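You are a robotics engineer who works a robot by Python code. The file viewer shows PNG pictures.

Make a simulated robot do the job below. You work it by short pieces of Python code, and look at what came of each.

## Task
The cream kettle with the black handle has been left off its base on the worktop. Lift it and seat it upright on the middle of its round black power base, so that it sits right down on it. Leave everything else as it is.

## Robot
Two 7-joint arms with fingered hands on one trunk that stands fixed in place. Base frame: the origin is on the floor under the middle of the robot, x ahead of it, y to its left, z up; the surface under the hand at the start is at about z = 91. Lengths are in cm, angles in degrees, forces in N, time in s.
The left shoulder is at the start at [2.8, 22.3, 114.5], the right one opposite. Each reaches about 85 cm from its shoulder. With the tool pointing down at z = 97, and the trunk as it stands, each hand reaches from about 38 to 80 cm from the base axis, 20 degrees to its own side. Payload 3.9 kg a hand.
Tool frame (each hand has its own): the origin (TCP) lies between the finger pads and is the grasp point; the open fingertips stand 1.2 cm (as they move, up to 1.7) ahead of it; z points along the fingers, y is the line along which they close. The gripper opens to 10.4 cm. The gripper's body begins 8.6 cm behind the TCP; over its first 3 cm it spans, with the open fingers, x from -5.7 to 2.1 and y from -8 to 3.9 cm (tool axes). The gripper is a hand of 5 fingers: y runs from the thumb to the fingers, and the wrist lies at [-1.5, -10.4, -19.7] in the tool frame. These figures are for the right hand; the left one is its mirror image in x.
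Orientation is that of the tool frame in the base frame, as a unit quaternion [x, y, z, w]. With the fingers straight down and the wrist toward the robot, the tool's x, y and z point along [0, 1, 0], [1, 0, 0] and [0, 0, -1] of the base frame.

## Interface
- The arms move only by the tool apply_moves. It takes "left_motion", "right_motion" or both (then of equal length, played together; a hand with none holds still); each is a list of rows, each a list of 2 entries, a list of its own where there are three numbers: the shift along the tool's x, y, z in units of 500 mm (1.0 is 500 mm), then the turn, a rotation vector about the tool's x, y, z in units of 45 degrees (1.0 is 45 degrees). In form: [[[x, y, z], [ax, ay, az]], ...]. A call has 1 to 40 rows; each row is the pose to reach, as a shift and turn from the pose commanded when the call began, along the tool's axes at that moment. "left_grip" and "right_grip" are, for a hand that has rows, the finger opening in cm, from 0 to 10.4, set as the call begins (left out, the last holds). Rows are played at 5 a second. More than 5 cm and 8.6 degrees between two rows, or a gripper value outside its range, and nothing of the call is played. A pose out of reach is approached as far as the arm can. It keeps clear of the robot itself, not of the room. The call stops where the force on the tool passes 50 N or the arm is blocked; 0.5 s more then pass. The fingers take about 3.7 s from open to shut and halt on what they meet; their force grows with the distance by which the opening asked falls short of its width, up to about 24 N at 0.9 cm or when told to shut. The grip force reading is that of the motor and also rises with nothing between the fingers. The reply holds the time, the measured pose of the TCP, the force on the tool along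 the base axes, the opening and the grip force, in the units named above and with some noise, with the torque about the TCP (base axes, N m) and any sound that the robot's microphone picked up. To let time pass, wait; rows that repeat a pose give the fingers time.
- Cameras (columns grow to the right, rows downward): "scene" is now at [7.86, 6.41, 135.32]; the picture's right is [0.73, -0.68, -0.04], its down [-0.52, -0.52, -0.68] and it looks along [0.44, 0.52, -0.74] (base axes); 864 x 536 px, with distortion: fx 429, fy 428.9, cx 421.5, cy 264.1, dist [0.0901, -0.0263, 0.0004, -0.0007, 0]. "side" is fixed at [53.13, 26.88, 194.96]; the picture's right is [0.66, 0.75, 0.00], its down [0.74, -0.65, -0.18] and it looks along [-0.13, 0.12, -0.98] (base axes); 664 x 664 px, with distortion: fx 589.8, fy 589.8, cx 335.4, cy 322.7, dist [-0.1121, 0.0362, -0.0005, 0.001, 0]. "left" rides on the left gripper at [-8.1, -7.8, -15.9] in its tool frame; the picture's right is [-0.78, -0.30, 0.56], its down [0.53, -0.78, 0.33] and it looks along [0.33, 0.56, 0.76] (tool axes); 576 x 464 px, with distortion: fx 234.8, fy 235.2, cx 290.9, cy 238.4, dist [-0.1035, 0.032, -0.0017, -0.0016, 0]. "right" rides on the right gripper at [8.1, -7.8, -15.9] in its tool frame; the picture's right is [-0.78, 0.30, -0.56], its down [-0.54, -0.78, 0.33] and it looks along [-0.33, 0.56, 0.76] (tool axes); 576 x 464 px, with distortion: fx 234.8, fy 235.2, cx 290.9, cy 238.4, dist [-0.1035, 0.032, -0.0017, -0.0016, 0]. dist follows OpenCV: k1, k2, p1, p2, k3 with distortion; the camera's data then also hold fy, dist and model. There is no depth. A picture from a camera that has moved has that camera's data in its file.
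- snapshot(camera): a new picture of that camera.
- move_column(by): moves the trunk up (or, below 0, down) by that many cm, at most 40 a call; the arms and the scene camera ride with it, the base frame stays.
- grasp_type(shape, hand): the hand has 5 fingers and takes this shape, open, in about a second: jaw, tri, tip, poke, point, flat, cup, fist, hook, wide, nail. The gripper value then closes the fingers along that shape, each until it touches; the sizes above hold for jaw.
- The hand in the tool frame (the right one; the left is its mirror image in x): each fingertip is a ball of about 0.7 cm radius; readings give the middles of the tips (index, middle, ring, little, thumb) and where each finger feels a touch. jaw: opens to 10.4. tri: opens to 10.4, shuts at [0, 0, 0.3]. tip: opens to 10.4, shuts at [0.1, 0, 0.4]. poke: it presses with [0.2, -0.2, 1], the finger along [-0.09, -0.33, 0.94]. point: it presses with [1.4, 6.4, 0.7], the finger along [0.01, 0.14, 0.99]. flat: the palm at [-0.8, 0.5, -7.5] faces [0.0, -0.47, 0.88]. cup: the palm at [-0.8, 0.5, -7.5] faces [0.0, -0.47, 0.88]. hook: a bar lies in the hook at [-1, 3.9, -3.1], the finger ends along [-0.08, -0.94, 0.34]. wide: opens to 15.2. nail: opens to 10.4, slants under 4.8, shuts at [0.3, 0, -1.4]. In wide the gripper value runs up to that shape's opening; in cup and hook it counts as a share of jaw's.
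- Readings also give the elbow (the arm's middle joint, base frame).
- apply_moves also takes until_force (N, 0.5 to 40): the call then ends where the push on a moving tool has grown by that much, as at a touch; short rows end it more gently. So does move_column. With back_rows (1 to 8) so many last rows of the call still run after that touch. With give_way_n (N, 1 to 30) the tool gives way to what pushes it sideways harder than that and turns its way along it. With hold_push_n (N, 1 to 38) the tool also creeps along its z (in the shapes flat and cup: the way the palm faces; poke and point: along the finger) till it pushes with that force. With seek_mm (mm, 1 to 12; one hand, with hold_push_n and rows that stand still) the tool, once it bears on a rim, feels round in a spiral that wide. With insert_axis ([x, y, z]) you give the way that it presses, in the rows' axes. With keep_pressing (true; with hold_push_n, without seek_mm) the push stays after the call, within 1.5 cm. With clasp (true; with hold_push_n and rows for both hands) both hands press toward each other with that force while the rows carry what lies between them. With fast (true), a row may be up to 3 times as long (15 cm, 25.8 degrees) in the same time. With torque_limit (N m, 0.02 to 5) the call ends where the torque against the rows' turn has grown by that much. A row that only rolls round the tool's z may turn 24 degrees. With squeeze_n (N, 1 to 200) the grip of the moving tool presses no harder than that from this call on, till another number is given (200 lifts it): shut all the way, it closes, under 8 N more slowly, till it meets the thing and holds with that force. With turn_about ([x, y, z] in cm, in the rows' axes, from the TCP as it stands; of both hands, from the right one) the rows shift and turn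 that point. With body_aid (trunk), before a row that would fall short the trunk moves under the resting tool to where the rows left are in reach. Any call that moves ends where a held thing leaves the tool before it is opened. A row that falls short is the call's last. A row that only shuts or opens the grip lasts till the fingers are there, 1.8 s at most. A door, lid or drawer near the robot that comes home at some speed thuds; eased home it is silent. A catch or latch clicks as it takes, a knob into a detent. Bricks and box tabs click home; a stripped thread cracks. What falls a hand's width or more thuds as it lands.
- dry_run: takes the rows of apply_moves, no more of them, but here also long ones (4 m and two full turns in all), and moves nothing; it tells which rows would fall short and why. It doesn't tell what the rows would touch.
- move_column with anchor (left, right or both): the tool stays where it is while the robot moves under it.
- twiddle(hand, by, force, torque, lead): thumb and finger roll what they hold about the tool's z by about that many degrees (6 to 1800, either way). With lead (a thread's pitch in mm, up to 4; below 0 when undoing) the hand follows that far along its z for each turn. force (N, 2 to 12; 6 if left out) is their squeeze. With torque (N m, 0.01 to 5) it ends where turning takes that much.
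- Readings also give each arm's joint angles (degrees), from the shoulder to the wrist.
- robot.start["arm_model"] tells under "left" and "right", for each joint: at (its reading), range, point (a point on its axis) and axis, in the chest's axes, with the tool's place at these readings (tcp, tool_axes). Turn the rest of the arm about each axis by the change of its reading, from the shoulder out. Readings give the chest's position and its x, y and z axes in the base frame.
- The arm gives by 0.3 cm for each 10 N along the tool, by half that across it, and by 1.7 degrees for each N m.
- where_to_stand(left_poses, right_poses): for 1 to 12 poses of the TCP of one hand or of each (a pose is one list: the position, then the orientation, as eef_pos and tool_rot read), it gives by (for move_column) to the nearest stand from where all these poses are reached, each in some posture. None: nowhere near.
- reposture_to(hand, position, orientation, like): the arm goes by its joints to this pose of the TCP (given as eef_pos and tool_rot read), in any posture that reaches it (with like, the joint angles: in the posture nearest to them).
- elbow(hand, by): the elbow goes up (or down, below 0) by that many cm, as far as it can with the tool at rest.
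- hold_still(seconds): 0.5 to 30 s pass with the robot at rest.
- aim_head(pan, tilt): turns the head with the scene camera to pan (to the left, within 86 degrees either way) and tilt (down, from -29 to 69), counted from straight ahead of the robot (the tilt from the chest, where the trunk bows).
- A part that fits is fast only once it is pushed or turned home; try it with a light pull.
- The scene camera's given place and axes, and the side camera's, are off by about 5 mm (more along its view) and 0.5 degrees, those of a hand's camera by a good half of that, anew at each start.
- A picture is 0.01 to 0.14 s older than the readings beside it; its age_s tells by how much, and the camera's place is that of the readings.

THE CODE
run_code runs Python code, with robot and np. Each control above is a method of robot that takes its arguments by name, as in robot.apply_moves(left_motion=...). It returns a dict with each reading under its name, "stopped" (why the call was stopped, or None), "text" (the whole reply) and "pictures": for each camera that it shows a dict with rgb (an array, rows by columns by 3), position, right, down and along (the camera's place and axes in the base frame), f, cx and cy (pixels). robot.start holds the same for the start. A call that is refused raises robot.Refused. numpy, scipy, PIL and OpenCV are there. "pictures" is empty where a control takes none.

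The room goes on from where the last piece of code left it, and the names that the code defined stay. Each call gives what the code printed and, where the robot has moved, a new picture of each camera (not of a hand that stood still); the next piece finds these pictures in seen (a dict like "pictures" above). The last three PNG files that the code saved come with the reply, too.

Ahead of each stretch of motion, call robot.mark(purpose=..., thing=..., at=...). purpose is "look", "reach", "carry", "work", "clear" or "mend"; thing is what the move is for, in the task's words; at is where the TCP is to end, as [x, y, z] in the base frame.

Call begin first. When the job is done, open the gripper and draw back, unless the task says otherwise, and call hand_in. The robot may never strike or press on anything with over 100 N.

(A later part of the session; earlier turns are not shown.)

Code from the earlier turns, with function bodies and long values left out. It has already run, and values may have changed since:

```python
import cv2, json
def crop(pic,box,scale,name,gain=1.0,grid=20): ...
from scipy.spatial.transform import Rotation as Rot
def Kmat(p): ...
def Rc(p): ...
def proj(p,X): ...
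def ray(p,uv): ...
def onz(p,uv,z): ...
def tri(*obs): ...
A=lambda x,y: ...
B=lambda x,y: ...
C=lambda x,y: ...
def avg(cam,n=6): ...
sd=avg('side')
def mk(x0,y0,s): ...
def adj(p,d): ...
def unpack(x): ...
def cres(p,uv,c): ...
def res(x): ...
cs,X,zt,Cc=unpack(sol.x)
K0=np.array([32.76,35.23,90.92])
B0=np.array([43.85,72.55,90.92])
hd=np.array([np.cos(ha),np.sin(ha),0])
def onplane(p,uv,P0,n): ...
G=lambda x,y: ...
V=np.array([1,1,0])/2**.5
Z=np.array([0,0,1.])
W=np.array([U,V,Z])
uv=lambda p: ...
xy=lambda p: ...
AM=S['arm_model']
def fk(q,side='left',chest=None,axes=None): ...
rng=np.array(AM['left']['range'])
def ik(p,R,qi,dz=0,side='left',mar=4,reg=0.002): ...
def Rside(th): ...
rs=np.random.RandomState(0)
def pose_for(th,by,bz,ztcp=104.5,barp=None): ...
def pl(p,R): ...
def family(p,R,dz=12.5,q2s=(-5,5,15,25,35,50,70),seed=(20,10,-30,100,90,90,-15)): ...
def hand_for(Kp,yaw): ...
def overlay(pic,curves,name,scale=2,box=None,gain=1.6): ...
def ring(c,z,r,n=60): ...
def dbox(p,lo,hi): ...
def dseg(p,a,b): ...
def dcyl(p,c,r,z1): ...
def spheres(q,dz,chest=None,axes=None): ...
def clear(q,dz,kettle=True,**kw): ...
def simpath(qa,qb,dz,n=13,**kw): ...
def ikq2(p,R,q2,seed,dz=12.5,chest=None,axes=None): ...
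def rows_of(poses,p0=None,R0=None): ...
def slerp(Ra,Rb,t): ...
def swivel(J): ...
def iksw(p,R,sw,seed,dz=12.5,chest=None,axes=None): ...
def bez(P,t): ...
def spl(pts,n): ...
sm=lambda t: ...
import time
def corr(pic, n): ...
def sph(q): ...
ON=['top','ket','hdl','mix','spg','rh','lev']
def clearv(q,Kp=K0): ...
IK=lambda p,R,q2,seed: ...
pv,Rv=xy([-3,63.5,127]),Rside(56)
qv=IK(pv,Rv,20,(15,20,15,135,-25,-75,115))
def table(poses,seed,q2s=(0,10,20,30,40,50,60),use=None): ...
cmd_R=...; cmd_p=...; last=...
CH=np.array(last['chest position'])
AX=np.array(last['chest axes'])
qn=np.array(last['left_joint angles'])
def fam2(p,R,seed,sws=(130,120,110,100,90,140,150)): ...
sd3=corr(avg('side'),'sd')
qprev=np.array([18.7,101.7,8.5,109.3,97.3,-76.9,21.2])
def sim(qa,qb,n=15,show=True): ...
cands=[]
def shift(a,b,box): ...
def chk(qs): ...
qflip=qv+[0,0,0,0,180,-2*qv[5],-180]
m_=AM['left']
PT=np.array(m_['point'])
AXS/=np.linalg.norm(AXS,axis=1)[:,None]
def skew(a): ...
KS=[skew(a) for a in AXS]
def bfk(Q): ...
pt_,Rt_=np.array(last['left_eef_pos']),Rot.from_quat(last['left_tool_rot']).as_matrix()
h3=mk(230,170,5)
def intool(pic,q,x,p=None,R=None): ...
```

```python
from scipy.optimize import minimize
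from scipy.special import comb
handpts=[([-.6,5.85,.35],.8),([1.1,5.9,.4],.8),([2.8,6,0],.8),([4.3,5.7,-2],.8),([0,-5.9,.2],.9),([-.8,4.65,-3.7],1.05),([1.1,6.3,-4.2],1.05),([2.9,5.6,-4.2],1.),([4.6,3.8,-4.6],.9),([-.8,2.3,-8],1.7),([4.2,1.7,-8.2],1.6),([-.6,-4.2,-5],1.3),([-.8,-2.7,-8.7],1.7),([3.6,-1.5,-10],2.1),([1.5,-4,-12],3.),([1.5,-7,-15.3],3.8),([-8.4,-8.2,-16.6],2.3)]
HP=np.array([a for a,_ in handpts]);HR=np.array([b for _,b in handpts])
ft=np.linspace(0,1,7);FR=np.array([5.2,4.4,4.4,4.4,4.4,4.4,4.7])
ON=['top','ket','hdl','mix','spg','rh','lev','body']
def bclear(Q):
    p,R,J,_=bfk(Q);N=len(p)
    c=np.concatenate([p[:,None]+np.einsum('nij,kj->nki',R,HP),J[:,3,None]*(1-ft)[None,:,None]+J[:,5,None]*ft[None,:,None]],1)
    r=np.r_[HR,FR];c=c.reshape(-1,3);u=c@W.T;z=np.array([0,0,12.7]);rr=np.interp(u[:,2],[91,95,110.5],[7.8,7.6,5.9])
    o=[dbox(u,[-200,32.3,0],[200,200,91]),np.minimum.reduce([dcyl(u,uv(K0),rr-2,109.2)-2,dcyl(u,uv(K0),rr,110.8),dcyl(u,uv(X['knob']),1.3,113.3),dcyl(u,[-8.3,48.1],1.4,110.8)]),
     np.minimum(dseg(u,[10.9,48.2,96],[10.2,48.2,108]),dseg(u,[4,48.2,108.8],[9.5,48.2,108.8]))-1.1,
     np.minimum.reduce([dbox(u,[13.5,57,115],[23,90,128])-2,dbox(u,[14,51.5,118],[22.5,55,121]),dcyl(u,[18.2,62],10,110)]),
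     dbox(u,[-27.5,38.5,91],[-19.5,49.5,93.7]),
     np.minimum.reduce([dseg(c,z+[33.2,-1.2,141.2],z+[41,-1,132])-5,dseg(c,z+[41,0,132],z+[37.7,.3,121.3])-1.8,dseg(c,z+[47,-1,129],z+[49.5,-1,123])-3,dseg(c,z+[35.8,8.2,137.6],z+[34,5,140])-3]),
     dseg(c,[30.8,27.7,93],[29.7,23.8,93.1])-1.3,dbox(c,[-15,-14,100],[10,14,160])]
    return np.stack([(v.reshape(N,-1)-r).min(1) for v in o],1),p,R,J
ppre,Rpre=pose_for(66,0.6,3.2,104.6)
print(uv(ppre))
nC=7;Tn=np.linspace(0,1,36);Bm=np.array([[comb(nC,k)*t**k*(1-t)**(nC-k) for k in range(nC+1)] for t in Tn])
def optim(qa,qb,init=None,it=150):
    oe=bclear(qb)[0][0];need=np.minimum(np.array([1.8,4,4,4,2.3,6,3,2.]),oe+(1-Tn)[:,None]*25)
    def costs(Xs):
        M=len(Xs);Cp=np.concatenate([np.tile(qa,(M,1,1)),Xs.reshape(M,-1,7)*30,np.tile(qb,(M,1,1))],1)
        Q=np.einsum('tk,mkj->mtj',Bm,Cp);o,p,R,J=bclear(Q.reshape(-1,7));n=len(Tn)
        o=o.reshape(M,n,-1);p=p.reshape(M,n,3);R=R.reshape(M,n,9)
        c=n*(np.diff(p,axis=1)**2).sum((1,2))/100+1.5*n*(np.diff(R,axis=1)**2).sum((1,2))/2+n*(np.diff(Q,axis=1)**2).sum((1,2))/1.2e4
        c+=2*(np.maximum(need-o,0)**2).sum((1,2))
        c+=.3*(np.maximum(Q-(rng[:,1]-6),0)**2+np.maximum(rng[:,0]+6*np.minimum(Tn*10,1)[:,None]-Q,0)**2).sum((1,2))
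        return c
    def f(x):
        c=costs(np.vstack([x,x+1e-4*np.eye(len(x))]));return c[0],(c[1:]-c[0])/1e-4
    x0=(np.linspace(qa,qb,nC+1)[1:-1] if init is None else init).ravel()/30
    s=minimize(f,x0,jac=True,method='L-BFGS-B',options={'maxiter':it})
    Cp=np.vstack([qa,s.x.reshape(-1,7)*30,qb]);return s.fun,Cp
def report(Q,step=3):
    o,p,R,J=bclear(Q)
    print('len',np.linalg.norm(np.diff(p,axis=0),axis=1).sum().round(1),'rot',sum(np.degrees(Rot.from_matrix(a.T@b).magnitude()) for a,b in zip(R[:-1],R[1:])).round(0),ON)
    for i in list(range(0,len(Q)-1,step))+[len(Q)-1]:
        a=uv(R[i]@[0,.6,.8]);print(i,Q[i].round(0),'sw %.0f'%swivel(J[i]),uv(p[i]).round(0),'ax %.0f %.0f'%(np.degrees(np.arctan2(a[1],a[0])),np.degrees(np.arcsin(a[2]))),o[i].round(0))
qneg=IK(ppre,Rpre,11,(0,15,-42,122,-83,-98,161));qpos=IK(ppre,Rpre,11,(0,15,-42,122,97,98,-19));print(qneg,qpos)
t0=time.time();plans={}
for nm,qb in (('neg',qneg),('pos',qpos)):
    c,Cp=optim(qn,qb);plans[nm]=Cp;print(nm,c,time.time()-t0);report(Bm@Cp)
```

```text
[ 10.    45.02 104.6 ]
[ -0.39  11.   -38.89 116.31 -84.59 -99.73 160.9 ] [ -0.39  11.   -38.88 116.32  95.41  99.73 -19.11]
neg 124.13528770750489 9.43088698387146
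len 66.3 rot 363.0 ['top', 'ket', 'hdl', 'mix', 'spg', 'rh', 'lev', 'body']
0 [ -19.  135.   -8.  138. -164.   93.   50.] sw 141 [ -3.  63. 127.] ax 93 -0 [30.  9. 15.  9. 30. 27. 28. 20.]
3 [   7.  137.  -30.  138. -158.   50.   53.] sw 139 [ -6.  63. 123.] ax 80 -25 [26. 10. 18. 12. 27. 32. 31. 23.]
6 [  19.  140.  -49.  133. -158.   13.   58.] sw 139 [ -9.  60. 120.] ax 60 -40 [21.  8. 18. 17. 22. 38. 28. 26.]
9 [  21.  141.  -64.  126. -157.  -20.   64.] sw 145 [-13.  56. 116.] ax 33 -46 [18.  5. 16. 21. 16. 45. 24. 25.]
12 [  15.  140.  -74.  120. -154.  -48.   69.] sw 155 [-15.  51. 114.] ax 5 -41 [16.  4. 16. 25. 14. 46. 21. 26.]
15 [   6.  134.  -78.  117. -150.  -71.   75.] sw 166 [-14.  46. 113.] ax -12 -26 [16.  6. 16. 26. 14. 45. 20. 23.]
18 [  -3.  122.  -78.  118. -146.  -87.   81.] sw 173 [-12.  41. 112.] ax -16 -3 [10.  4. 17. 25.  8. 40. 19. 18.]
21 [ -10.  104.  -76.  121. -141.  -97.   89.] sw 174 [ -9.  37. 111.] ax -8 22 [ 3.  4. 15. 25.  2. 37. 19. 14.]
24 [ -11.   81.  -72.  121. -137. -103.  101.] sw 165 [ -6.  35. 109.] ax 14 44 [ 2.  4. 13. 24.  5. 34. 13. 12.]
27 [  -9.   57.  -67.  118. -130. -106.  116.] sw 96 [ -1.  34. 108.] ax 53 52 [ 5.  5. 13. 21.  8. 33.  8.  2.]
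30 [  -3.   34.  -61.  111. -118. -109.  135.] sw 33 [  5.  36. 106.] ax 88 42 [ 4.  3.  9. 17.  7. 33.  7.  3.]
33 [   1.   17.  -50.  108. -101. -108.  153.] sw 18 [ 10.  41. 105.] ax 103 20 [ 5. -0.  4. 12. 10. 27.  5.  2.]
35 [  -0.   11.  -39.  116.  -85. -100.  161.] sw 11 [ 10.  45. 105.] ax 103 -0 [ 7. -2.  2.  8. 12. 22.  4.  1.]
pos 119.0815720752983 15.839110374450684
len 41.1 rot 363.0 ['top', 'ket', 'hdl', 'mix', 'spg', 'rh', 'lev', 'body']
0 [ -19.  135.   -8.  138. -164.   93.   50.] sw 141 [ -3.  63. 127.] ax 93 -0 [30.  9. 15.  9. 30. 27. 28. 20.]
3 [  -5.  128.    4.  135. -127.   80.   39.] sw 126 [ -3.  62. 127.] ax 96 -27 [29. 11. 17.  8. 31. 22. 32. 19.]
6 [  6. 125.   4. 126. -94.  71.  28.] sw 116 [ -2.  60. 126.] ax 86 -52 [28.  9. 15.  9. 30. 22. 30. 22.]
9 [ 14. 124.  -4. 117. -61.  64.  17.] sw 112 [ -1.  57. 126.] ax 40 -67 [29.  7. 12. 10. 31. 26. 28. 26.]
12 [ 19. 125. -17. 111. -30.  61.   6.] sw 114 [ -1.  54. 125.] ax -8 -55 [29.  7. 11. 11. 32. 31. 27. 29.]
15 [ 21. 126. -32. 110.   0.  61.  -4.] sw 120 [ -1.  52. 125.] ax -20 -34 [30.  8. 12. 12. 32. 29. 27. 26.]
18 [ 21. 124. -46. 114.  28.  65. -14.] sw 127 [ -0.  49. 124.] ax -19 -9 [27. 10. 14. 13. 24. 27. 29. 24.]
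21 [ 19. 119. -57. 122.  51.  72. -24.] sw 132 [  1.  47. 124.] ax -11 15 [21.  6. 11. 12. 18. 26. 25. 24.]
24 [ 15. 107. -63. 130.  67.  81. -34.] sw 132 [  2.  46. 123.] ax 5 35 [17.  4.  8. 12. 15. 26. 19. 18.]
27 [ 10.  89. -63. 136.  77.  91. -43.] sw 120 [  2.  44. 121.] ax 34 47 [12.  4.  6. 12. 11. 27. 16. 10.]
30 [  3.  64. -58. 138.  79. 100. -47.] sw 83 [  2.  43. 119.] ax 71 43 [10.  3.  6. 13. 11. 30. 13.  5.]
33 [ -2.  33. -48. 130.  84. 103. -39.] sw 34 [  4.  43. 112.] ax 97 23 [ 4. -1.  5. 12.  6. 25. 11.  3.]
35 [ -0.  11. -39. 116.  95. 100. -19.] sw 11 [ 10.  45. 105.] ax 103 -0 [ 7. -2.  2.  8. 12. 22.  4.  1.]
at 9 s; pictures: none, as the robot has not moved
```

```python
ppre,Rpre=pose_for(62,5.6,4.2,104.6);print(uv(ppre))
qneg=IK(ppre,Rpre,12,(0,15,-42,122,-83,-98,161));qpos=IK(ppre,Rpre,12,(0,15,-42,122,97,98,-19));print(qneg,qpos,bclear(qneg)[0])
def optim(qa,qb,init=None,it=200,wr=5):
    oe=bclear(qb)[0][0];need=np.minimum(np.array([1.8,4,4,4,2.3,6,3,2.]),oe+(1-Tn)[:,None]*25)
    def costs(Xs):
        M=len(Xs);Cp=np.concatenate([np.tile(qa,(M,1,1)),Xs.reshape(M,-1,7)*30,np.tile(qb,(M,1,1))],1)
        Q=np.einsum('tk,mkj->mtj',Bm,Cp);o,p,R,J=bclear(Q.reshape(-1,7));n=len(Tn)
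        o=o.reshape(M,n,-1);p=p.reshape(M,n,3);R=R.reshape(M,n,9);w=J[:,5].reshape(M,n,3)
        c=n*((np.diff(p,axis=1)**2).sum((1,2))+(np.diff(w,axis=1)**2).sum((1,2)))/100+wr*n*(np.diff(R,axis=1)**2).sum((1,2))/2+n*(np.diff(Q,axis=1)**2).sum((1,2))/2e4
        c+=2*(np.maximum(need-o,0)**2).sum((1,2))
        c+=.3*(np.maximum(Q-(rng[:,1]-5),0)**2+np.maximum(rng[:,0]+6*np.minimum(Tn*10,1)[:,None]-Q,0)**2).sum((1,2))
        return c
    def f(x):
        c=costs(np.vstack([x,x+1e-5*np.eye(len(x))]));return c[0],(c[1:]-c[0])/1e-5
    s=minimize(f,init.ravel()/30,jac=True,method='L-BFGS-B',options={'maxiter':it})
    return s.fun,np.vstack([qa,s.x.reshape(-1,7)*30,qb])
inits={'neg1':(qneg,[[0,120,0,135,-140,70,30],[10,80,-10,135,-130,50,0],[20,30,-10,135,-120,40,-40],[20,10,-20,135,-100,20,30],[10,10,-30,130,-90,-30,120],[0,10,-35,125,-85,-70,150]]),
'neg2':(qneg,[[0,125,0,130,-140,55,50],[10,110,-10,125,-120,15,70],[20,80,-10,125,-100,-20,100],[20,50,-20,130,-80,-50,130],[15,20,-25,135,-70,-70,140],[5,10,-35,130,-80,-90,150]]),
'pos1':(qpos,[[0,120,0,135,-140,70,30],[10,80,-10,135,-130,50,0],[20,30,-10,135,-100,40,-40],[20,10,-20,135,-30,25,30],[10,10,-30,130,50,30,10],[0,10,-35,125,90,70,-20]])}
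for nm,(qb,ini) in inits.items():
    t0=time.time();c,Cp=optim(qn,qb,np.array(ini,float));plans[nm]=Cp;print(nm,c,time.time()-t0);report(Bm@Cp)
```

```text
[ 13.73  41.85 104.6 ]
[   6.48   12.    -50.21  113.57  -82.53 -107.34  161.13] [  6.47  12.   -50.21 113.58  97.47 107.34 -18.88] [[ 4.47  2.85  1.78  8.7  10.19 20.99  5.87  0.74]]
neg1 285.1150884796779 9.59170913696289
len 57.2 rot 360.0 ['top', 'ket', 'hdl', 'mix', 'spg', 'rh', 'lev', 'body']
0 [ -19.  135.   -8.  138. -164.   93.   50.] sw 141 [ -3.  63. 127.] ax 93 -0 [30.  9. 15.  9. 30. 27. 28. 20.]
3 [  -4.  109.    2.  138. -159.   82.   46.] sw 108 [ -0.  63. 129.] ax 82 -11 [31. 11. 16.  8. 33. 26. 32. 19.]
6 [   7.   77.   12.  139. -158.   74.   39.] sw 70 [  2.  61. 133.] ax 65 -9 [25. 13. 16.  7. 23. 26. 33. 20.]
9 [  16.   46.   18.  139. -158.   64.   36.] sw 35 [  3.  60. 137.] ax 53 6 [11.  9. 19.  4.  8. 28. 25. 20.]
12 [  20.   21.   20.  139. -157.   49.   38.] sw 11 [  4.  57. 138.] ax 47 23 [ 3.  4. 14.  4.  4. 24. 14. 16.]
15 [  18.    4.   17.  138. -152.   30.   44.] sw -2 [  6.  55. 138.] ax 47 38 [ 3.  4.  8.  5. 11. 19. 11.  7.]
18 [  11.   -4.   10.  136. -144.    8.   53.] sw -6 [  7.  52. 135.] ax 53 49 [ 7.  4.  4.  7. 16. 17. 13.  2.]
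21 [   3.   -4.   -1.  133. -134.  -16.   63.] sw -4 [  8.  50. 131.] ax 69 54 [10.  6.  7.  7. 17. 17. 13.  2.]
24 [  -1.    1.  -14.  129. -124.  -41.   74.] sw 1 [  9.  47. 126.] ax 87 50 [10.  9. 10.  5. 16. 18. 12.  2.]
27 [   1.    7.  -29.  124. -116.  -68.   89.] sw 8 [ 11.  45. 121.] ax 98 39 [ 7.  9.  6.  6. 13. 17. 12.  2.]
30 [   7.   11.  -44.  118. -107.  -93.  109.] sw 16 [ 13.  43. 116.] ax 103 26 [ 4.  6.  8.  8. 10. 16. 12.  2.]
33 [  11.   11.  -53.  113.  -95. -108.  137.] sw 19 [ 14.  41. 110.] ax 102 12 [ 4.  4.  3. 10. 10. 18. 11.  2.]
35 [   6.   12.  -50.  114.  -83. -107.  161.] sw 17 [ 14.  42. 105.] ax 99 -0 [ 4.  3.  2.  9. 10. 21.  6.  1.]
neg2 287.58873709559913 9.50881290435791
len 53.7 rot 362.0 ['top', 'ket', 'hdl', 'mix', 'spg', 'rh', 'lev', 'body']
0 [ -19.  135.   -8.  138. -164.   93.   50.] sw 141 [ -3.  63. 127.] ax 93 -0 [30.  9. 15.  9. 30. 27. 28. 20.]
3 [  -8.  125.   -4.  139. -150.   73.   57.] sw 127 [ -0.  62. 124.] ax 82 -21 [26.  7. 13.  7. 29. 26. 28. 19.]
6 [   3.  119.   -5.  139. -134.   54.   64.] sw 117 [  3.  58. 123.] ax 63 -35 [24.  5.  8.  5. 29. 25. 25. 19.]
9 [  12.  114.  -10.  139. -116.   38.   70.] sw 110 [  7.  54. 122.] ax 36 -39 [24.  4.  5.  4. 31. 26. 22. 20.]
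12 [ 19. 107. -16. 139. -98.  22.  75.] sw 103 [ 10.  49. 122.] ax 12 -30 [26.  8.  8.  4. 29. 21. 24. 20.]
15 [ 24.  98. -23. 139. -83.   6.  78.] sw 97 [ 14.  45. 124.] ax -0 -11 [26.  5. 12.  5. 26. 15. 24. 20.]
18 [ 25.  87. -32. 139. -75. -12.  80.] sw 90 [ 16.  43. 126.] ax -1 9 [22.  4.  9.  4. 26. 12. 19. 19.]
21 [ 24.  73. -41. 139. -73. -33.  84.] sw 82 [ 18.  42. 125.] ax 9 26 [20.  4. 10.  5. 20. 12. 17. 15.]
24 [ 22.  59. -50. 138. -78. -54.  90.] sw 71 [ 18.  42. 124.] ax 30 37 [15.  4. 11.  7. 12. 14. 15. 11.]
27 [ 20.  44. -58. 134. -86. -76. 101.] sw 56 [ 16.  42. 120.] ax 57 38 [ 9.  7. 10.  8.  6. 17. 13.  7.]
30 [ 17.  31. -62. 127. -92. -96. 118.] sw 41 [ 15.  41. 116.] ax 80 29 [ 4.  7.  8.  7.  3. 20. 11.  5.]
33 [  12.   19.  -59.  118.  -91. -108.  142.] sw 27 [ 14.  40. 110.] ax 94 14 [ 2.  4.  3. 10.  6. 20. 11.  2.]
35 [   6.   12.  -50.  114.  -83. -107.  161.] sw 17 [ 14.  42. 105.] ax 99 -0 [ 4.  3.  2.  9. 10. 21.  6.  1.]
pos1 299.8933452731737 9.747971534729004
len 57.5 rot 362.0 ['top', 'ket', 'hdl', 'mix', 'spg', 'rh', 'lev', 'body']
0 [ -19.  135.   -8.  138. -164.   93.   50.] sw 141 [ -3.  63. 127.] ax 93 -0 [30.  9. 15.  9. 30. 27. 28. 20.]
3 [  -6.  126.   -5.  139. -150.   69.   56.] sw 127 [  1.  61. 124.] ax 79 -22 [26.  7. 13.  6. 29. 26. 28. 19.]
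6 [   3.  125.   -8.  138. -133.   43.   67.] sw 124 [  5.  57. 122.] ax 56 -37 [24.  5.  7.  4. 30. 25. 24. 20.]
9 [   9.  124.  -12.  138. -108.   22.   68.] sw 121 [  8.  52. 122.] ax 28 -40 [24.  5.  6.  4. 32. 26. 22. 20.]
12 [ 12. 114. -13. 138. -77.   8.  55.] sw 111 [ 12.  47. 124.] ax 5 -25 [28.  9. 11.  4. 30. 18. 26. 20.]
15 [ 12.  92. -12. 139. -42.  -0.  30.] sw 92 [ 15.  44. 127.] ax -3 -2 [25.  4. 10.  6. 27. 12. 22. 20.]
18 [  7.  64.  -9. 140.  -8.  -2.  -0.] sw 67 [ 17.  41. 127.] ax -3 18 [17.  5.  9.  6. 15. 10. 18. 18.]
21 [  0.  37.  -8. 139.  22.   1. -29.] sw 41 [ 18.  40. 126.] ax 6 34 [ 5.  4. 10.  7.  5.  9. 17. 14.]
24 [ -6.  20. -12. 136.  44.  14. -51.] sw 22 [ 17.  40. 125.] ax 26 46 [ 6.  6. 11.  8. 10. 12. 13.  9.]
27 [ -7.  15. -24. 130.  60.  39. -60.] sw 14 [ 16.  41. 122.] ax 57 47 [ 8. 10. 12. 10. 13. 16. 12.  4.]
30 [  1.  17. -42. 123.  72.  74. -55.] sw 18 [ 16.  40. 117.] ax 81 35 [ 5.  8.  9.  8. 10. 20. 12.  2.]
33 [ 10.  17. -57. 116.  86. 105. -37.] sw 25 [ 14.  40. 110.] ax 95 17 [ 2.  4.  3. 10.  7. 20. 11.  2.]
35 [  6.  12. -50. 114.  97. 107. -19.] sw 17 [ 14.  42. 105.] ax 99 -0 [ 4.  3.  2.  9. 10. 21.  6.  1.]
at 9 s; pictures: none, as the robot has not moved
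```

```python
dl=np.radians(np.arange(-120,121,15))
def robust(J,R,A5,soft=True):
    s=J[:,5]-J[:,1];s/=np.linalg.norm(s,axis=1)[:,None]
    def rot(v):
        par=(v*s).sum(1)[:,None]*s;return par[:,None]+(v-par)[:,None]*np.cos(dl)[None,:,None]+np.cross(s,v)[:,None]*np.sin(dl)[None,:,None]
    E=J[:,1,None]+rot(J[:,3]-J[:,1]);F=rot(-A5);a=R@np.array([0,.6,.8])
    q6=np.degrees(np.arccos(np.clip((F*a[:,None]).sum(2),-1,1)))
    c=E[:,:,None]*(1-ft[:5])[None,None,:,None]+J[:,5,None,None]*ft[None,None,:5,None];u=c.reshape(-1,3)@W.T
    rr=np.interp(u[:,2],[91,95,110.5],[7.8,7.6,5.9])
    d=np.minimum(dcyl(u,uv(K0),rr,111.5),dcyl(u,[-8.3,48.1],1.4,110.8)).reshape(c.shape[:3])-FR[:5]
    return (d.min(2)+np.maximum(q6-116,0)*.6).min(1)
def optim2(qa,qb,init,it=200,wr=3,q6min=55):
    oe=bclear(qb)[0][0];need=np.minimum(np.array([1.8,4.5,4.5,4.5,2.3,7,3,3.]),oe+(1-Tn)[:,None]*25)
    def costs(Xs):
        M=len(Xs);Cp=np.concatenate([np.tile(qa,(M,1,1)),Xs.reshape(M,-1,7)*30,np.tile(qb,(M,1,1))],1)
        Q=np.einsum('tk,mkj->mtj',Bm,Cp);o,p,R,J=bclear(Q.reshape(-1,7));n=len(Tn)
        rb=robust(J,R,bfk(Q.reshape(-1,7))[3][:,4]).reshape(M,n)
        o=o.reshape(M,n,-1);p=p.reshape(M,n,3);R=R.reshape(M,n,9);w=J[:,5].reshape(M,n,3)
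        c=n*(2*(np.diff(p,axis=1)**2).sum((1,2))+.5*(np.diff(w,axis=1)**2).sum((1,2)))/100+wr*n*(np.diff(R,axis=1)**2).sum((1,2))/2+n*(np.diff(Q,axis=1)**2).sum((1,2))/1e4
        c+=2*(np.maximum(need-o,0)**2).sum((1,2))+2*(np.maximum(4-rb,0)**2).sum(1)+.1*(np.maximum(q6min-Q[:,:,5],0)**2).sum(1)
        c+=.3*(np.maximum(Q-(rng[:,1]-7),0)**2+np.maximum(rng[:,0]+8*np.minimum(Tn*10,1)[:,None]-Q,0)**2).sum((1,2))
        return c
    def f(x):
        c=costs(np.vstack([x,x+1e-5*np.eye(len(x))]));return c[0],(c[1:]-c[0])/1e-5
    s=minimize(f,init.ravel()/30,jac=True,method='L-BFGS-B',options={'maxiter':it})
    return s.fun,np.vstack([qa,s.x.reshape(-1,7)*30,qb])
ppre,Rpre=pose_for(60,5.2,3.4,104.6);qpos=IK(ppre,Rpre,13,(0,15,-42,122,97,98,-19));print(qpos,uv(ppre))
t0=time.time();c,Cp=optim2(qn,qpos,plans['pos'][1:-1],120);plans['r1']=Cp;print(c,time.time()-t0);Q=Bm@Cp;report(Q)
p_,R_,J_,A_=bfk(Q);print(robust(J_,R_,A_[:,4]).round(0))
pg,Rg=pose_for(60,1.3,-5.0,104.6)
def tail():
    L=[(pg,Rg)]
    for Kp,yaw in ((K0+[0,0,5],0),(B0+[0,0,5],-15)):L.append(hand_for(Kp,yaw))
    return L
orth=lambda R:Rot.from_matrix(R).as_matrix()
print(robot.dry_run(left_motion=rows_of([(a,orth(b)) for a,b in zip(p_[1:],R_[1:])]+tail()))['text'])
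```

```text
[  4.77  13.   -48.04 115.03  98.36 103.52 -18.57] [ 13.56  42.64 104.6 ]
243.10250142914083 10.289041996002197
len 47.5 rot 364.0 ['top', 'ket', 'hdl', 'mix', 'spg', 'rh', 'lev', 'body']
0 [ -19.  135.   -8.  138. -164.   93.   50.] sw 141 [ -3.  63. 127.] ax 93 -0 [30.  9. 15.  9. 30. 27. 28. 20.]
3 [   1.  134.   -9.  137. -132.   63.   45.] sw 133 [ -2.  61. 125.] ax 87 -29 [27.  9. 16.  8. 30. 25. 31. 20.]
6 [  15.  123.   -9.  133. -100.   55.   32.] sw 115 [ -1.  58. 124.] ax 67 -49 [26.  6. 11.  8. 29. 25. 26. 22.]
9 [ 25. 115. -14. 125. -67.  55.  18.] sw 104 [  1.  54. 123.] ax 24 -58 [26.  4.  8.  8. 29. 28. 24. 26.]
12 [ 31. 114. -26. 120. -35.  55.   5.] sw 103 [  2.  50. 122.] ax -14 -46 [26.  5.  7.  8. 31. 29. 23. 25.]
15 [ 32. 115. -40. 121.  -4.  54.  -9.] sw 110 [  3.  46. 122.] ax -26 -24 [27.  8. 11.  9. 26. 25. 24. 21.]
18 [ 32. 114. -55. 126.  24.  55. -24.] sw 118 [  4.  42. 121.] ax -24 -2 [21.  4. 10. 11. 18. 23. 24. 18.]
21 [ 29. 107. -68. 134.  49.  59. -39.] sw 123 [  5.  40. 120.] ax -13 18 [16.  5.  7. 11. 15. 21. 18. 16.]
24 [ 26.  91. -76. 138.  67.  68. -51.] sw 118 [  7.  39. 119.] ax 6 34 [14.  4.  6. 13. 13. 20. 16.  9.]
27 [ 22.  69. -77. 135.  78.  80. -55.] sw 95 [ 10.  38. 116.] ax 33 40 [ 9.  5.  8. 11. 11. 20. 12.  5.]
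30 [ 17.  44. -72. 126.  84.  94. -48.] sw 57 [ 13.  39. 112.] ax 64 35 [ 7.  4.  6.  9.  5. 24. 10.  3.]
33 [ 10.  23. -60. 117.  89. 104. -31.] sw 30 [ 14.  40. 108.] ax 88 18 [ 2.  3.  2.  9.  5. 23.  9.  2.]
35 [  5.  13. -48. 115.  98. 104. -19.] sw 16 [ 14.  43. 105.] ax 97 -0 [ 5.  2.  1.  8. 10. 21.  5.  1.]
[ 4.  4.  4.  4.  7. 10. 12. 15. 15. 14. 13. 11. 11.  9.  8.  6.  6.  4.  5.  6.  7.  9. 10. 10.  8.  6.  6.  5.  4.  4.  5.  6.  7.  8. 10. 10.]
left hand would fall short: row 18 (row 18: joint 4 at its end (1 is at the shoulder); short by 1.0 cm and 268.0 degrees; another posture of the arm reaches the last pose; with body_aid the robot looks for a place from which the rows are in reach)
left fingertips at the last pose, as now bent (base frame): [[55.5, 65.6, 110.1], [55.6, 65.7, 108.4], [55.2, 65.8, 106.7], [53.3, 65.5, 105.2], [55.4, 53.9, 109.5]]
at 9 s; pictures: scene, side
```

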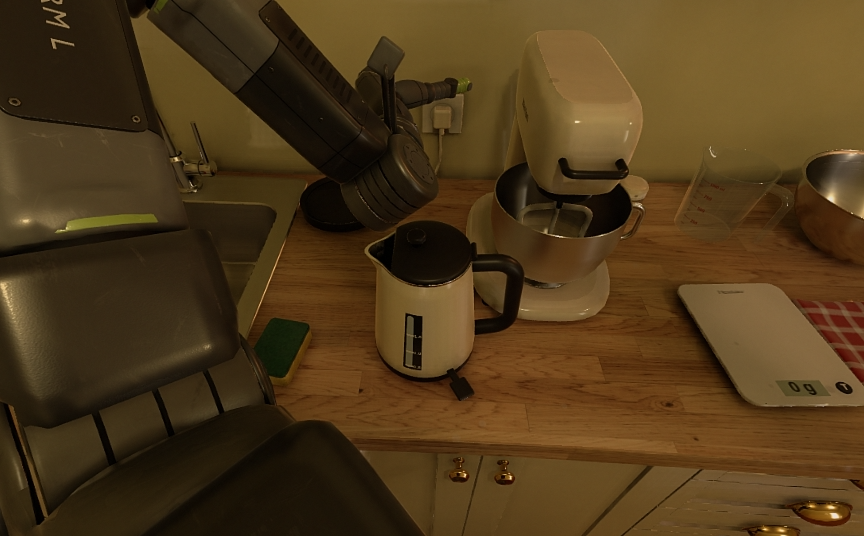

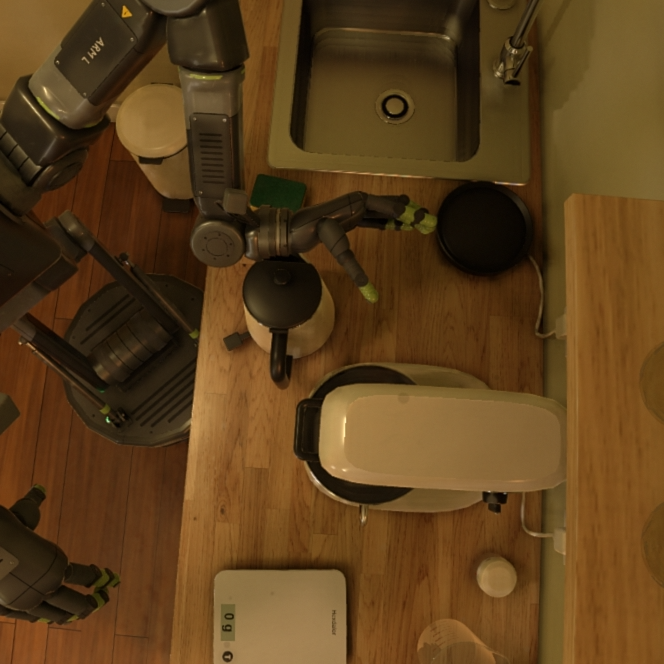

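```python
def rows_of(poses,p0=None,R0=None):
    p0=cmd_p if p0 is None else p0;R0=cmd_R if R0 is None else R0;out=[];prev=np.zeros(3)
    for p,R in poses:
        v=np.degrees(Rot.from_matrix(R0.T@R).as_rotvec());n=np.linalg.norm(v)
        if n>1e-6:
            alt=v*(1-360/n)
            if np.linalg.norm(alt-prev)<np.linalg.norm(v-prev):v=alt
        elif np.linalg.norm(prev)>180:v=prev/np.linalg.norm(prev)*360
        prev=v;out.append([(R0.T@(np.array(p)-p0)/50).tolist(),(v/45).tolist()])
    return out
tt=np.linspace(0,1,1201);Qd=np.array([[comb(nC,k)*t**k*(1-t)**(nC-k) for k in range(nC+1)] for t in tt])@plans['r1']
pd_,Rd_,Jd_,_=bfk(Qd);Rr=Rot.from_matrix(Rd_);ang=np.r_[0,np.cumsum(np.degrees((Rr[:-1].inv()*Rr[1:]).magnitude()))]
idx=[int(np.argmin(abs(ang-a))) for a in np.linspace(0,ang[-1],47)]
full=[(pd_[i],Rr[i].as_matrix()) for i in idx];fullq=Qd[idx]
test=full[2:30:2]+full[30:45]+[(ppre,cmd_R),(pg,cmd_R),(pg+[0,0,5],cmd_R),(pg+B0-K0+[0,0,5],cmd_R)]
rw=rows_of(test);print(np.array([r[1] for r in rw])[-8:]*45)
print(robot.dry_run(left_motion=rw)['text'])
```

```text
[[ -56.73   73.5  -307.53]
 [ -46.27   78.89 -316.3 ]
 [ -27.26   85.14 -324.83]
 [  10.79   91.74 -331.92]
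 [  11.27   95.85 -346.82]
 [  11.27   95.85 -346.82]
 [  11.27   95.85 -346.82]
 [  11.27   95.85 -346.82]]
every row is in reach
left fingertips at the last pose, as now bent (base frame): [[57.1, 69.6, 110.2], [57.2, 69.7, 108.5], [56.8, 69.7, 106.8], [55.0, 69.1, 105.3], [59.3, 58.1, 109.6]]
at 9 s; pictures: scene, side
```

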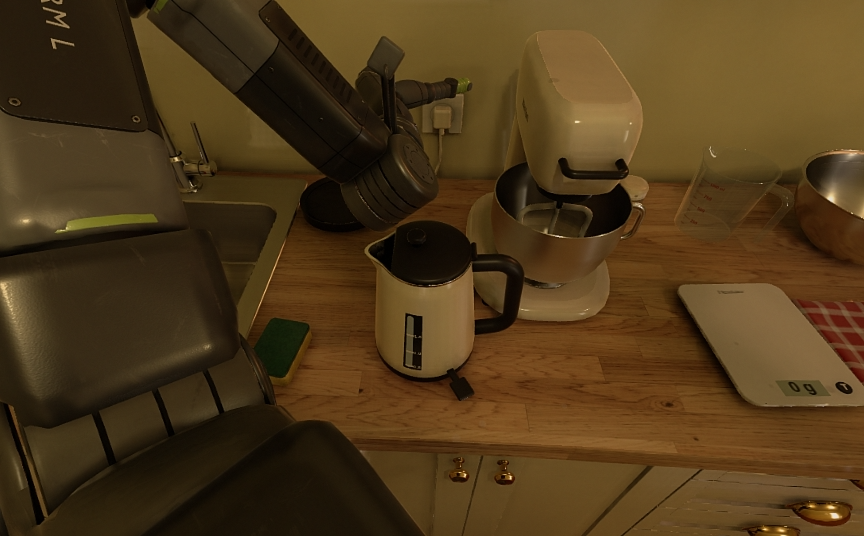

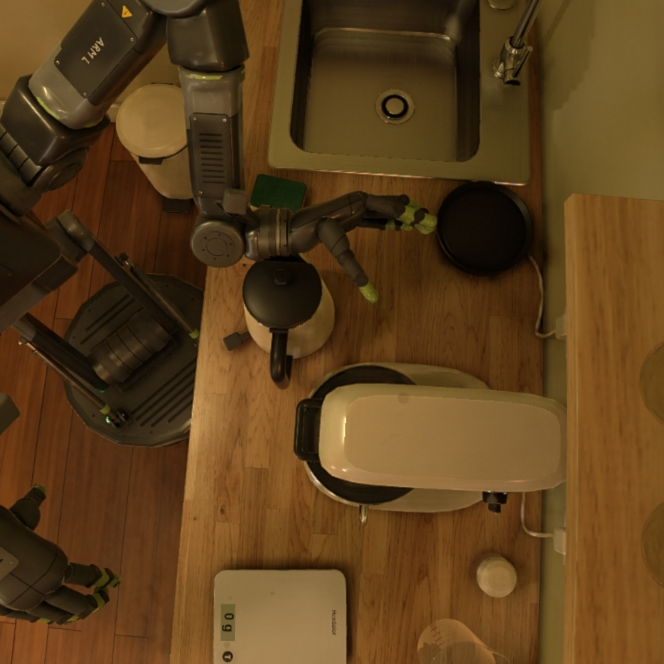

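```python
def brief(r):
    print('\n'.join(l for l in r['text'].split('\n') if not l.startswith(('right_','chest axes','head'))))
def go(poses,**kw):
    global cmd_p,cmd_R,last,CH,AX
    r=robot.apply_moves(left_motion=rows_of(poses),**kw);last=r
    CH=np.array(r['chest position']);AX=np.array(r['chest axes'])
    if r['stopped'] is None:cmd_p,cmd_R=np.array(poses[-1][0],float),np.array(poses[-1][1])
    else:cmd_p,cmd_R=np.array(r['left_eef_pos']),Rot.from_quat(r['left_tool_rot']).as_matrix()
    brief(r);print('err',np.array(r['left_eef_pos'])-poses[-1][0],np.degrees((Rot.from_quat(r['left_tool_rot'])*Rot.from_matrix(poses[-1][1]).inv()).as_rotvec()))
    return r
robot.mark(purpose='mend',thing='kettle',at=full[22][0].round(1).tolist())
r=go(full[1:23]);print('plan',fullq[22].round(0),bclear(np.array(r['left_joint angles']))[0])
```

```text
clock: 14.7
left_eef_pos: [33.28, 28.56, 121.44]
left_tool_rot: [0.731, -0.238, 0.618, 0.165]
left_wrist_force: [0.0, 0.1, 0.0]
left_wrist_torque: [-0.01, -0.04, 0.02]
left_grip_width: 10.37
left_finger_force: 0.1
left_shape: jaw
left_fingertips: [[-0.54, 5.84, 0.38], [1.06, 5.91, 0.35], [2.83, 6.0, -0.02], [4.32, 5.7, -1.99], [0.02, -5.9, 0.22]]
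left_joint angles: [52.6, 109.5, -62.8, 123.7, 2.5, 53.0, -5.4]
left_elbow: [-6.16, 53.78, 133.92]
left joints allow a turn about the tool's z of: [80.0, -110.0]
trunk travel left (down, up): [-39.0, 0.1]
chest position: [-2.97, 0.22, 127.71]
err [0.01 0.09 0.12] [-0.13  0.12 -0.01]
plan [ 32. 115. -50. 124.  14.  55. -18.] [[23.51  6.16 11.21 10.44 21.13 23.17 25.46 18.84]]
at 15 s; pictures: scene, left, side
```

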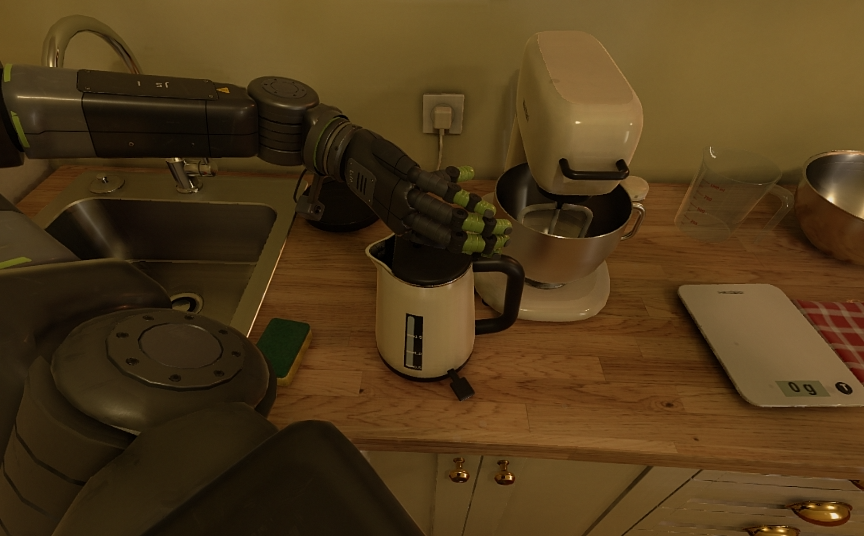

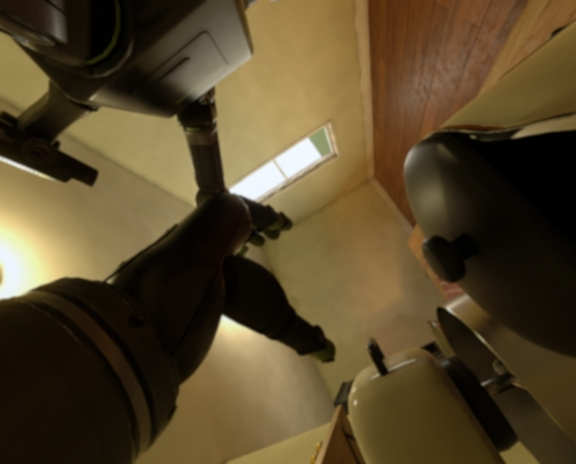

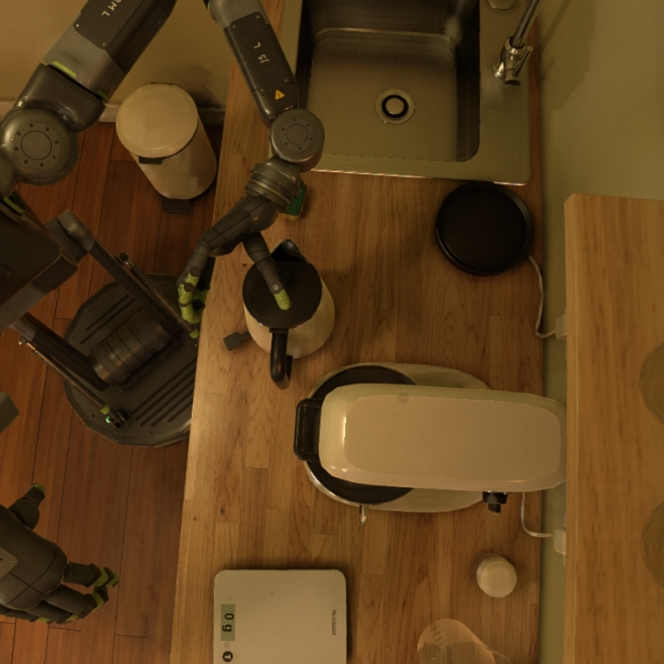

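```python
d=robot.dry_run(left_motion=rows_of(full[23:]+[(pg,Rg),pose_for(75,1.3,-5,104.6)]))['text'];print(d)
print(np.c_[np.arange(23,47),uv(np.array([a for a,b in full[23:]])).round(0),bclear(fullq[23:])[0].round(1)])
if d.startswith('every row'):
    robot.mark(purpose='mend',thing='kettle',at=full[40][0].round(1).tolist())
    r=go(full[23:41]);print('plan',fullq[40].round(0),bclear(np.array(r['left_joint angles']))[0])
```

```text
every row is in reach
left fingertips at the last pose, as now bent (base frame): [[44.0, 33.0, 105.2], [44.0, 33.2, 103.5], [43.7, 33.0, 101.8], [42.2, 31.8, 100.3], [49.8, 22.8, 104.6]]
[[ 23.    4.   43.  121.   21.5   4.8  10.1  11.   19.2  22.7  24.8  18.2]
 [ 24.    4.   42.  121.   19.8   4.4   9.1  11.1  17.7  22.2  22.7  17.7]
 [ 25.    4.   41.  121.   18.3   5.    8.2  11.2  16.4  21.7  20.9  17.3]
 [ 26.    5.   40.  120.   17.    5.6   7.5  11.4  15.6  21.3  19.4  17.1]
 [ 27.    5.   40.  120.   16.    5.3   7.   11.5  15.3  20.8  18.3  16.4]
 [ 28.    6.   39.  120.   15.3   4.7   6.7  11.7  15.8  20.3  17.6  15.9]
 [ 29.    6.   39.  120.   14.7   4.2   6.6  12.   14.9  19.8  17.   13.7]
 [ 30.    7.   39.  119.   14.5   4.    6.6  12.3  13.6  19.5  16.5  11.1]
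 [ 31.    8.   39.  119.   13.8   4.1   6.7  12.7  12.9  19.4  16.4   8.9]
 [ 32.    8.   38.  118.   12.3   4.6   6.9  13.1  12.6  19.4  15.4   6.8]
 [ 33.    9.   38.  117.   10.9   5.    7.2  12.6  12.6  19.6  14.    5.3]
 [ 34.   10.   38.  116.    9.8   4.9   7.7  11.7  12.1  20.   12.6   4.5]
 [ 35.   11.   39.  116.    9.    4.7   8.3  10.9  11.3  20.5  11.5   4.6]
 [ 36.   12.   39.  115.    8.6   5.1   9.   10.2  10.   21.2  10.8   5.2]
 [ 37.   12.   39.  114.    8.6   4.8   8.3   9.7   8.5  22.   10.5   3.7]
 [ 38.   13.   39.  113.    8.1   4.8   7.2   9.3   6.6  22.9  10.5   3. ]
 [ 39.   13.   39.  112.    7.1   4.5   5.8   9.3   4.6  24.   10.6   3.1]
 [ 40.   14.   39.  111.    5.2   4.2   4.7   9.4   3.5  25.2  11.    2.9]
 [ 41.   14.   39.  110.    3.7   4.1   3.7   9.7   3.3  25.1  10.3   2.9]
 [ 42.   14.   40.  109.    2.5   3.8   2.6   9.5   4.   24.1   9.7   2.3]
 [ 43.   14.   40.  108.    2.2   3.5   2.2   9.2   5.3  23.1   9.    2. ]
 [ 44.   14.   41.  107.    2.7   3.2   1.9   8.8   7.   22.3   7.8   1.8]
 [ 45.   14.   42.  106.    3.7   2.8   1.4   8.4   8.7  21.6   6.6   1. ]
 [ 46.   14.   43.  105.    4.8   2.1   1.1   8.   10.3  21.2   5.6   0.6]]
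clock: 19.1
left_eef_pos: [37.36, 17.69, 111.15]
left_tool_rot: [0.263, 0.615, 0.28, 0.689]
left_wrist_force: [0.5, 0.6, 0.1]
left_wrist_torque: [0.0, 0.04, -0.01]
left_grip_width: 10.37
left_finger_force: 0.0
left_shape: jaw
left_fingertips: [[-0.54, 5.84, 0.38], [1.06, 5.91, 0.35], [2.83, 6.0, -0.02], [4.32, 5.7, -1.99], [0.02, -5.9, 0.22]]
left_joint angles: [23.7, 38.6, -79.3, 122.6, 88.5, 106.2, -43.6]
left_elbow: [12.04, 41.2, 103.2]
left joints allow a turn about the tool's z of: [140.0, -90.0]
trunk travel left (down, up): [-39.0, 0.1]
chest position: [-2.92, 0.07, 127.67]
err [-0.05 -0.06 -0.01] [ 0.1  -0.2   0.05]
plan [ 14.  37. -69. 123.  85.  98. -43.] [[ 7.05  4.42  4.71  9.36  4.48 25.04 10.26  3.54]]
at 19 s; pictures: scene, left, side
```

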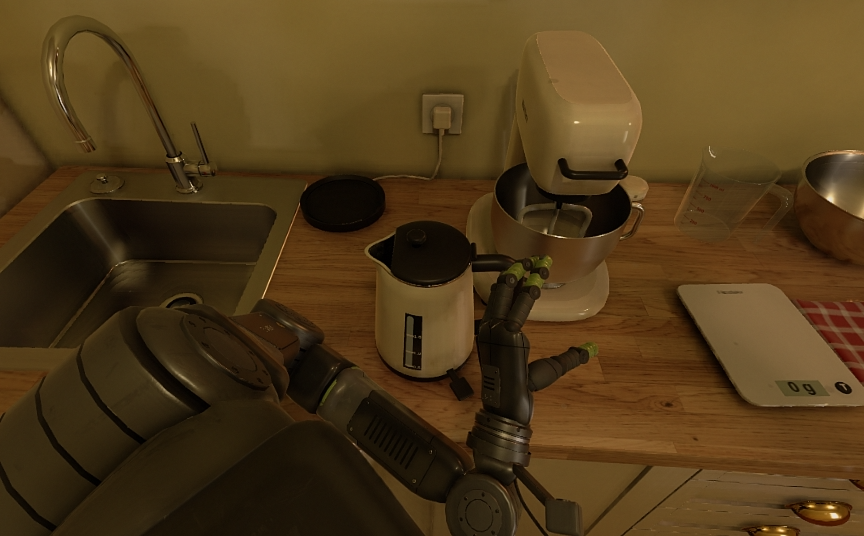

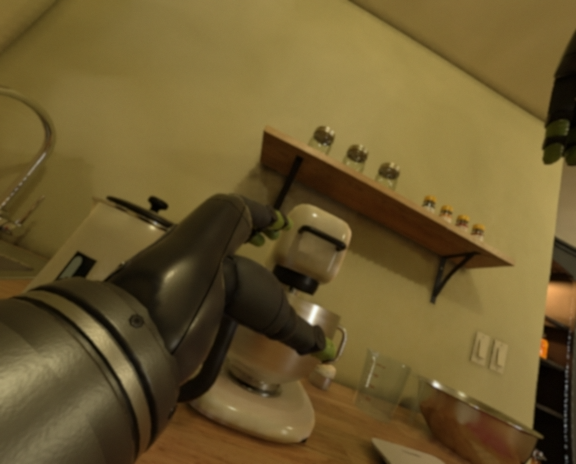

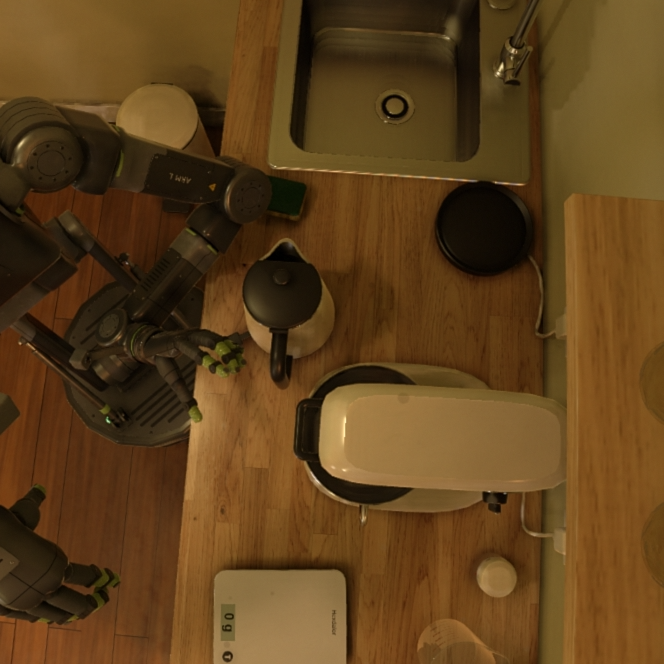

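```python
L=[(p-V*0.6*(i+1)/6,R) for i,(p,R) in enumerate(full[41:])]
robot.mark(purpose='reach',thing='kettle',at=L[-1][0].round(1).tolist())
r=go(L);print(bclear(np.array(r['left_joint angles']))[0])
def cur():return np.array(last['left_eef_pos']),Rot.from_quat(last['left_tool_rot']).as_matrix()
def tipsw():
    p,R=cur();return np.array([p+R@np.array(t) for t in last['left_fingertips']])
hl=np.array([[6.4,108.6],[8,108.7],[9.5,108.8],[11.3,107.9],[12.1,106.2],[12.3,104],[12.5,102.1],[12.6,100],[12.7,97.7],[11,95.3],[7.8,94.5]])
def kettle_curves(Kp=K0,Rk=np.eye(3)):
    cv=[ring([0,0],19.6,5.83),ring([0,0],0,7.72),np.array([hd*a+Z*(b-K0[2]) for a,b in hl]),np.array([X['knob'],X['lev1'],X['lev2']])-K0]
    return [c@Rk.T+Kp for c in cv]
sd4=corr(avg('side'),'sd');sc4=corr(avg('scene'),'sc');lf4=corr(avg('left'),'lf')
overlay(sd4,kettle_curves()+[tipsw()],'a.png',5,(150,260,360,460))
overlay(sc4,kettle_curves()+[tipsw()],'b.png',4.5,(360,210,610,440))
overlay(lf4,kettle_curves()+[tipsw()],'c.png',2)
```

```text
clock: 20.8
left_eef_pos: [39.34, 20.07, 104.61]
left_tool_rot: [-0.09, 0.701, 0.093, 0.701]
left_wrist_force: [-0.1, -0.5, 0.4]
left_wrist_torque: [-0.04, -0.02, -0.01]
left_grip_width: 10.37
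left_finger_force: 0.1
left_shape: jaw
left_fingertips: [[-0.54, 5.84, 0.38], [1.06, 5.91, 0.35], [2.83, 6.0, -0.02], [4.32, 5.7, -1.99], [0.02, -5.9, 0.22]]
left_joint angles: [3.3, 11.6, -47.4, 115.1, 96.4, 102.3, -19.1]
left_elbow: [4.01, 27.29, 95.31]
left joints allow a turn about the tool's z of: [180.0, -100.0]
trunk travel left (down, up): [-39.0, 0.1]
chest position: [-2.77, 0.06, 127.61]
err [ 0.03 -0.07  0.01] [ 0.24  0.03 -0.13]
[[ 5.63  2.63  1.41  8.33 11.29 21.25  5.78 -0.08]]
at 21 s; pictures: scene, left, side, a.png, b.png, c.png
```

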